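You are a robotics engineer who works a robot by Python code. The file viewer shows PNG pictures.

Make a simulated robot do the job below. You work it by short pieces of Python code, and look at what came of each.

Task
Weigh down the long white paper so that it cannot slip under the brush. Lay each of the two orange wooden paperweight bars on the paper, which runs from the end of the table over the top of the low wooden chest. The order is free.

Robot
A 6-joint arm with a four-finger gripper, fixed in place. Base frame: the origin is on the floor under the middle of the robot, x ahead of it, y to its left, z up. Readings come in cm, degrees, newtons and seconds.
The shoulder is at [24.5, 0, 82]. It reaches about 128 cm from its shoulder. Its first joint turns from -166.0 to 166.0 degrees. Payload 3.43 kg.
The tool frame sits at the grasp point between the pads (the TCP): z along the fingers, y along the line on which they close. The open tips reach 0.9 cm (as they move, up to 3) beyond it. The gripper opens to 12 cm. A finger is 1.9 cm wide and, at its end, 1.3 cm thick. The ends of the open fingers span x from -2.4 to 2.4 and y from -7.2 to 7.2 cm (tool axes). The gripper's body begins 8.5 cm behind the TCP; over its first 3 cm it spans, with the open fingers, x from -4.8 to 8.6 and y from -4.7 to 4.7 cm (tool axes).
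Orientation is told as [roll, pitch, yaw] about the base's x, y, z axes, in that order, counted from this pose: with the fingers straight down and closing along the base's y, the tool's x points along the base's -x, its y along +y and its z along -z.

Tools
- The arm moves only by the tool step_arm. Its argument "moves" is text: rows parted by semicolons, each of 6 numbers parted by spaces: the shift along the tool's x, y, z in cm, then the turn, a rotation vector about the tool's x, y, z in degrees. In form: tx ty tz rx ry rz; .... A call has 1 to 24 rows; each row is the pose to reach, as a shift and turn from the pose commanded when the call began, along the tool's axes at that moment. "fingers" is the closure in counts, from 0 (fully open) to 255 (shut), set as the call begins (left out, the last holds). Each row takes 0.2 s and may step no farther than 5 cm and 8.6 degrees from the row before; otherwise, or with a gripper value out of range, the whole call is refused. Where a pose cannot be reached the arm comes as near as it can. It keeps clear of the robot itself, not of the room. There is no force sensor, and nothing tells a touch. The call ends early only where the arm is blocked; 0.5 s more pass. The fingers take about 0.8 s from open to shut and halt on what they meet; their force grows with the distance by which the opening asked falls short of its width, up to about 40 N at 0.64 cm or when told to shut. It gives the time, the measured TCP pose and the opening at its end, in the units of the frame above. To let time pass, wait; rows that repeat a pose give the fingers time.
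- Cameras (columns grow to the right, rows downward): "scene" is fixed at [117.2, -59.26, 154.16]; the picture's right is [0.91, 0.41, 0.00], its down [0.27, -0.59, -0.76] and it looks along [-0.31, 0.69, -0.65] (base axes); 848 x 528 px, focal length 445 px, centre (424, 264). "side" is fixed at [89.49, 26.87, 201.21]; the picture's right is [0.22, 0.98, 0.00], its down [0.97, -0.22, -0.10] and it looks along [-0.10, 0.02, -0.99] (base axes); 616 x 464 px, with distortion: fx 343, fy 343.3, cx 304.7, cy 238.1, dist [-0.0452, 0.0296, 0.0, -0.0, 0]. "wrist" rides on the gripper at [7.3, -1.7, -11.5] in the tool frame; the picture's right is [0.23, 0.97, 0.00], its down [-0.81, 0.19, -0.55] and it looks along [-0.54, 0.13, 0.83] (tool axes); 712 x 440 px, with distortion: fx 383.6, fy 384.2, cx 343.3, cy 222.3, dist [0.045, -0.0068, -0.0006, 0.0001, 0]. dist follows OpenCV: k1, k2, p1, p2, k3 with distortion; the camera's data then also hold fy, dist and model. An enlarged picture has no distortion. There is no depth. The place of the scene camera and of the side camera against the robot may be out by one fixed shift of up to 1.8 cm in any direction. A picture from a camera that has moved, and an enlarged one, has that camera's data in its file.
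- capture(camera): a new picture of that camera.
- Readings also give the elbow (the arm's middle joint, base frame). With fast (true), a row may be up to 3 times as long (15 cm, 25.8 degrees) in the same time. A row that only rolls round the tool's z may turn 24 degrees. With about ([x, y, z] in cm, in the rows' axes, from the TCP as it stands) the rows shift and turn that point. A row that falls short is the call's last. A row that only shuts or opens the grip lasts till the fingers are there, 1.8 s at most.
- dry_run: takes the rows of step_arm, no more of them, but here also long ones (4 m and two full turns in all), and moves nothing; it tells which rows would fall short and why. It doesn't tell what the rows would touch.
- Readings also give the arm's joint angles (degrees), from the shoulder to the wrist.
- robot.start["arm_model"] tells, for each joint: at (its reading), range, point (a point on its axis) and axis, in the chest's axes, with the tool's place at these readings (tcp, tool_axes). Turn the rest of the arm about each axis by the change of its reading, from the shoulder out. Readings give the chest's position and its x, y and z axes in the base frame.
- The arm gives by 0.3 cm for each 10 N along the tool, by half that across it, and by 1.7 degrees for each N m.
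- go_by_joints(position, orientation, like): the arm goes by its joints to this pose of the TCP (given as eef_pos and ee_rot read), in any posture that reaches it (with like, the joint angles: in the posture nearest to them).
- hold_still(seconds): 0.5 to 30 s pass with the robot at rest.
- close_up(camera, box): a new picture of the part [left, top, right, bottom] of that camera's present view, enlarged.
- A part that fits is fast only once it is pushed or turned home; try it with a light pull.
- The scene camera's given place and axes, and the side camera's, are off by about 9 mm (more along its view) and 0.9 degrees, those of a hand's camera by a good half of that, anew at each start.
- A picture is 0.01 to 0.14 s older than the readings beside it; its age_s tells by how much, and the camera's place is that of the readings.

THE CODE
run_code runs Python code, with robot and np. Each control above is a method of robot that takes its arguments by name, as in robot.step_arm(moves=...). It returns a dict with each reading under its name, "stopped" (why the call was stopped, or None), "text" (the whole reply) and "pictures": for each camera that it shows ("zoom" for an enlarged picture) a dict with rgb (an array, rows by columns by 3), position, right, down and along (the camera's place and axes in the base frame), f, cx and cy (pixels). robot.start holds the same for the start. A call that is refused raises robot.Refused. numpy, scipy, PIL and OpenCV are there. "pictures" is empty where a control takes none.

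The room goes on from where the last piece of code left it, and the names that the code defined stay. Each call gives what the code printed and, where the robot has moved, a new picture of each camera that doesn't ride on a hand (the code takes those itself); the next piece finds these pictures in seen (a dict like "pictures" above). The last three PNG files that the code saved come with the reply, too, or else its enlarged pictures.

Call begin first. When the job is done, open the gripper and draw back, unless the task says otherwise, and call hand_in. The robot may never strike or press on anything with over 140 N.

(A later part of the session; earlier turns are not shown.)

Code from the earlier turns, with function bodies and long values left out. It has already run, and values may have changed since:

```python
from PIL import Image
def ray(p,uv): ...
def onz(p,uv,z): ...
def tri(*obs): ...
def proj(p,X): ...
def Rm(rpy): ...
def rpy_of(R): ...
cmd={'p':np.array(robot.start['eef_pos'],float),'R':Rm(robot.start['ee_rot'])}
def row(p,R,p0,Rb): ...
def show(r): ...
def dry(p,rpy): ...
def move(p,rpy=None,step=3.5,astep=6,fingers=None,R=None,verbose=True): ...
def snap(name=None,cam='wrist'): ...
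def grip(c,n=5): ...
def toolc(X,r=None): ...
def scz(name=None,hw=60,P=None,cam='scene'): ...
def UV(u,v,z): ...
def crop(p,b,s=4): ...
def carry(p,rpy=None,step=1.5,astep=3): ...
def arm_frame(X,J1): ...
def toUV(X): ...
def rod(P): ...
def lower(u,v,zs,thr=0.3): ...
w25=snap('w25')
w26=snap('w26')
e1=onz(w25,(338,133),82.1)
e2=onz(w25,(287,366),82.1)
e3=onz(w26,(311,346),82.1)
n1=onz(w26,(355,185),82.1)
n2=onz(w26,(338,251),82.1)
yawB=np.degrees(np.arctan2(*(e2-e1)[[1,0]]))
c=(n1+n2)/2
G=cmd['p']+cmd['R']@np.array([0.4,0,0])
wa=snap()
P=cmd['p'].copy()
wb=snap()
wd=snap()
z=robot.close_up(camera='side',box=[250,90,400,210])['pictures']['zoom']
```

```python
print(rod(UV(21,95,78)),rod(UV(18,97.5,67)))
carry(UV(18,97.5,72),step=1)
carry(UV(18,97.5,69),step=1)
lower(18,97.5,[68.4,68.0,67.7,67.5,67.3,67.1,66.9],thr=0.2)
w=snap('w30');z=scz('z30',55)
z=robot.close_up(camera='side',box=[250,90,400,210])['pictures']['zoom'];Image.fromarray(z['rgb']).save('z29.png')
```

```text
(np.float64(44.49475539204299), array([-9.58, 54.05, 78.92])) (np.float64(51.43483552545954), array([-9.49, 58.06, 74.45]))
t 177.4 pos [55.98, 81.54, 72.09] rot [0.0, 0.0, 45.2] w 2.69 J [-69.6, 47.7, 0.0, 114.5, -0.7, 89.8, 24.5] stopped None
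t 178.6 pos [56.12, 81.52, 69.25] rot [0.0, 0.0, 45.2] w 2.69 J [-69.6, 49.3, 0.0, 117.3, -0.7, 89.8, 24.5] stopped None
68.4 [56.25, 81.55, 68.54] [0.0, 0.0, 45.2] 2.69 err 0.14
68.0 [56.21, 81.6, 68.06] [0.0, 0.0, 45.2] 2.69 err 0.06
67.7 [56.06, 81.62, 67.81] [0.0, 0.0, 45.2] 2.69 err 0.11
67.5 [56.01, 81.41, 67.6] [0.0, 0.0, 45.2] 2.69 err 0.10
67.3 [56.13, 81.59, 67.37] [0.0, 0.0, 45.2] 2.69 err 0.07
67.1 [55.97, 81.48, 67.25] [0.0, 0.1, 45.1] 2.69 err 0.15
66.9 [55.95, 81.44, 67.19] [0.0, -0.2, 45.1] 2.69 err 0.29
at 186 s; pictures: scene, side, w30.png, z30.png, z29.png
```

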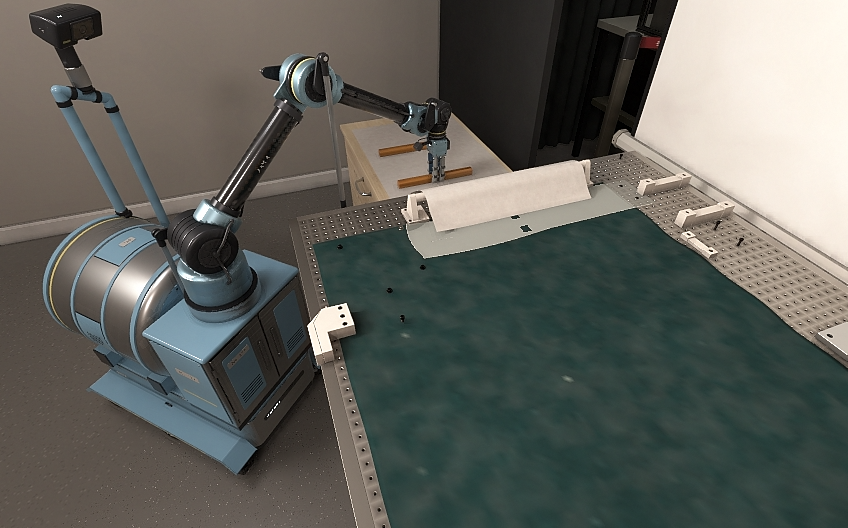

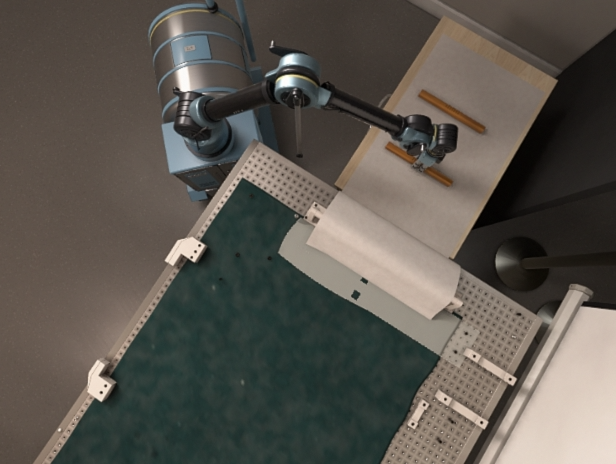

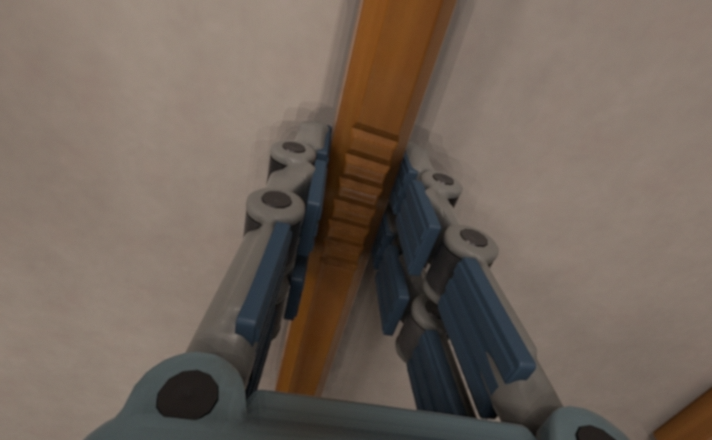

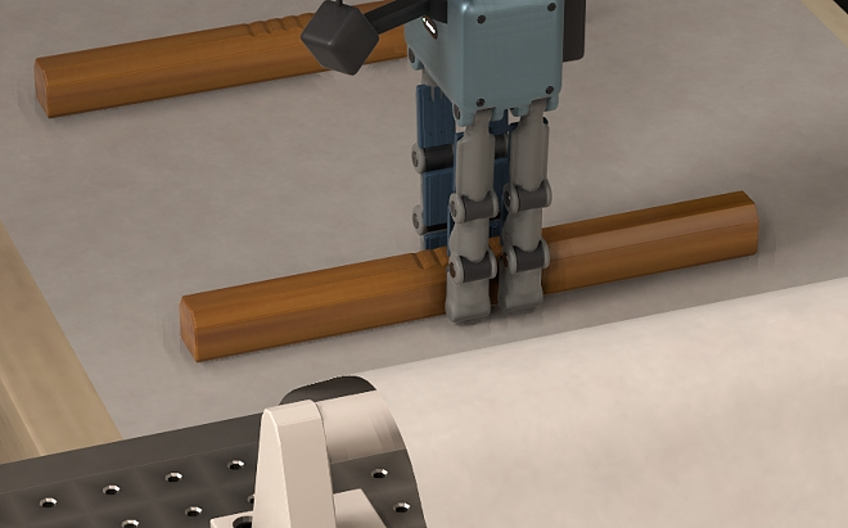

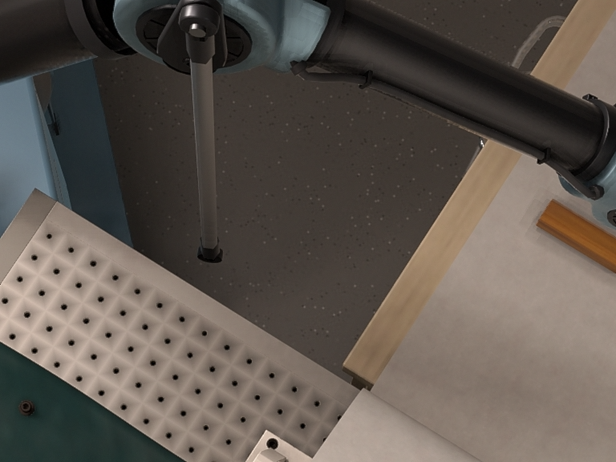

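```python
move(UV(18,97.5,67.05),step=1)
grip(170,3);grip(110,3)
move(UV(18,97.5,75),step=1.5)
move(UV(22,92,88),step=2.5,fingers=0)
move(UV(28,74,102),step=3)
w31=snap('w31')
move((30,48,103),(0,0,30))
show(robot.hold_still(seconds=3))
za2=robot.close_up(camera='side',box=[320,10,570,270])['pictures']['zoom'];Image.fromarray(za2['rgb']).save('e1.png')
zb2=robot.close_up(camera='scene',box=[335,100,535,225])['pictures']['zoom'];Image.fromarray(zb2['rgb']).save('e2.png')
```

```text
t 187.0 pos [55.99, 81.54, 67.25] rot [-0.1, 0.1, 45.3] w 2.69 J [-69.6, 50.5, 0.0, 119.0, -0.7, 89.8, 24.4] stopped None
t 188.0 pos [55.99, 81.51, 67.26] rot [0.0, 0.1, 45.3] w 4.03 J [-69.6, 50.4, 0.0, 119.1, -0.7, 89.8, 24.4] stopped None
t 189.0 pos [55.98, 81.47, 67.27] rot [0.0, 0.1, 45.3] w 6.85 J [-69.5, 50.4, 0.0, 119.1, -0.6, 89.8, 24.4] stopped None
t 190.9 pos [56.01, 81.47, 75.24] rot [0.0, 0.2, 45.3] w 6.85 J [-69.6, 46.0, 0.0, 111.7, -0.6, 89.9, 24.5] stopped None
t 193.1 pos [49.42, 80.49, 88.02] rot [-0.1, -0.2, 45.1] w 11.95 J [-73.8, 37.6, 0.0, 101.0, -0.9, 89.6, 28.7] stopped None
t 195.7 pos [32.37, 72.12, 101.98] rot [0.0, -0.3, 45.2] w 11.95 J [-85.1, 21.3, 0.0, 92.2, -1.0, 89.8, 40.0] stopped None
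t 197.9 pos [29.81, 47.93, 103.25] rot [0.0, -0.3, 30.0] w 11.95 J [-85.9, -7.0, 0.0, 94.6, -1.0, 89.8, 55.9] stopped None
t 200.9 pos [29.68, 47.82, 103.29] rot [-0.1, -0.2, 30.0] w 11.95 J [-85.8, -7.1, 0.0, 94.5, -1.0, 89.9, 55.8] stopped None
at 201 s; pictures: scene, side, w31.png, e1.png, e2.png
```

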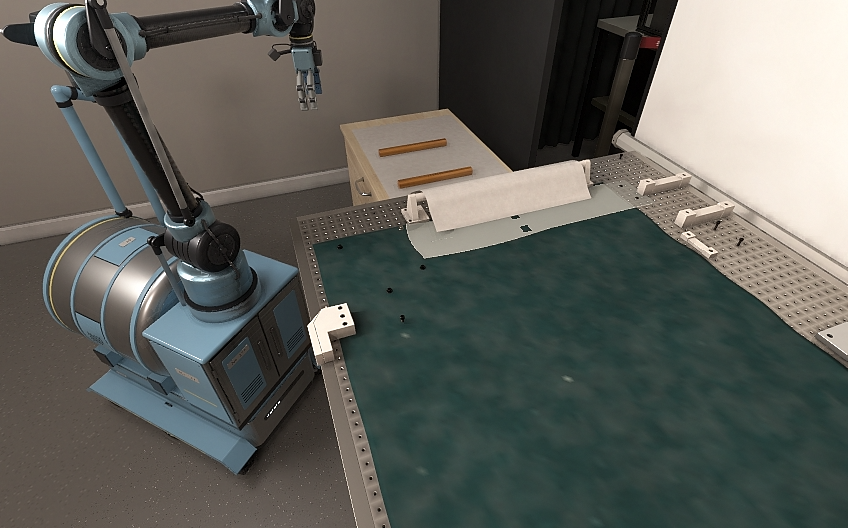

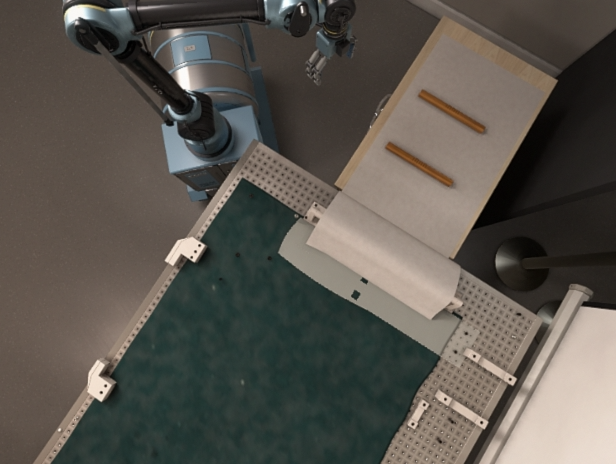

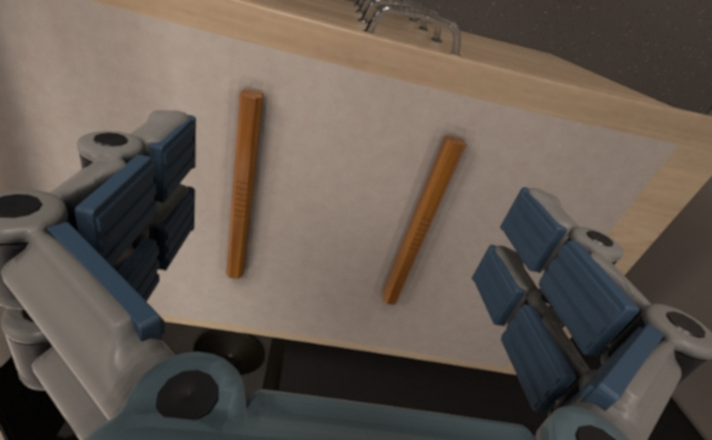

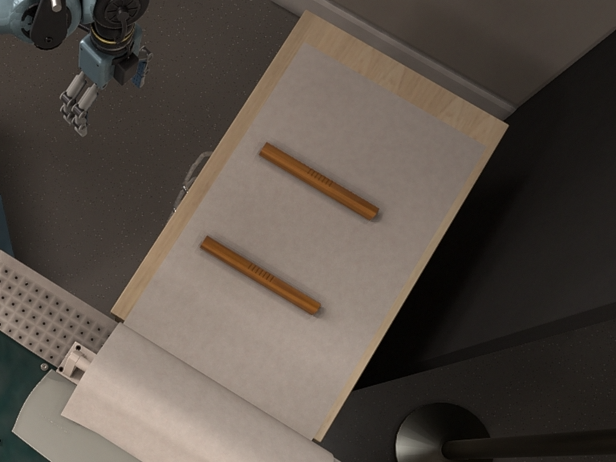

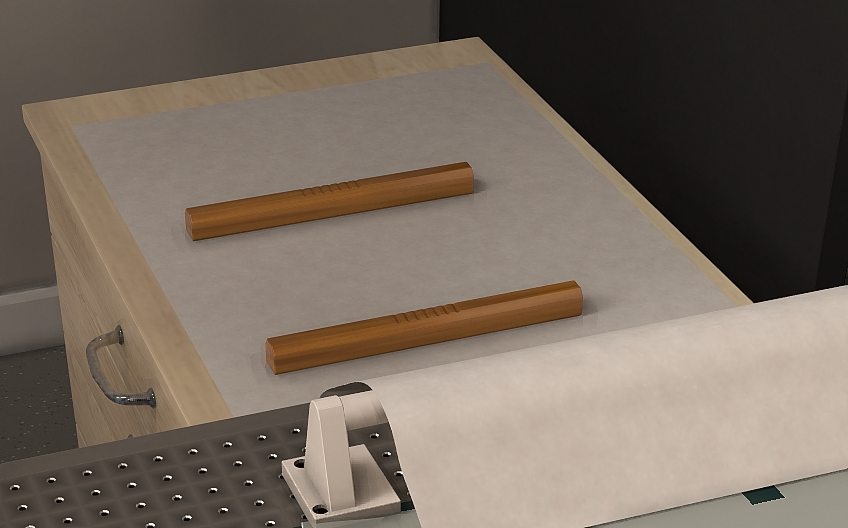

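Request:
hand_in()

```text
Handed in.
```

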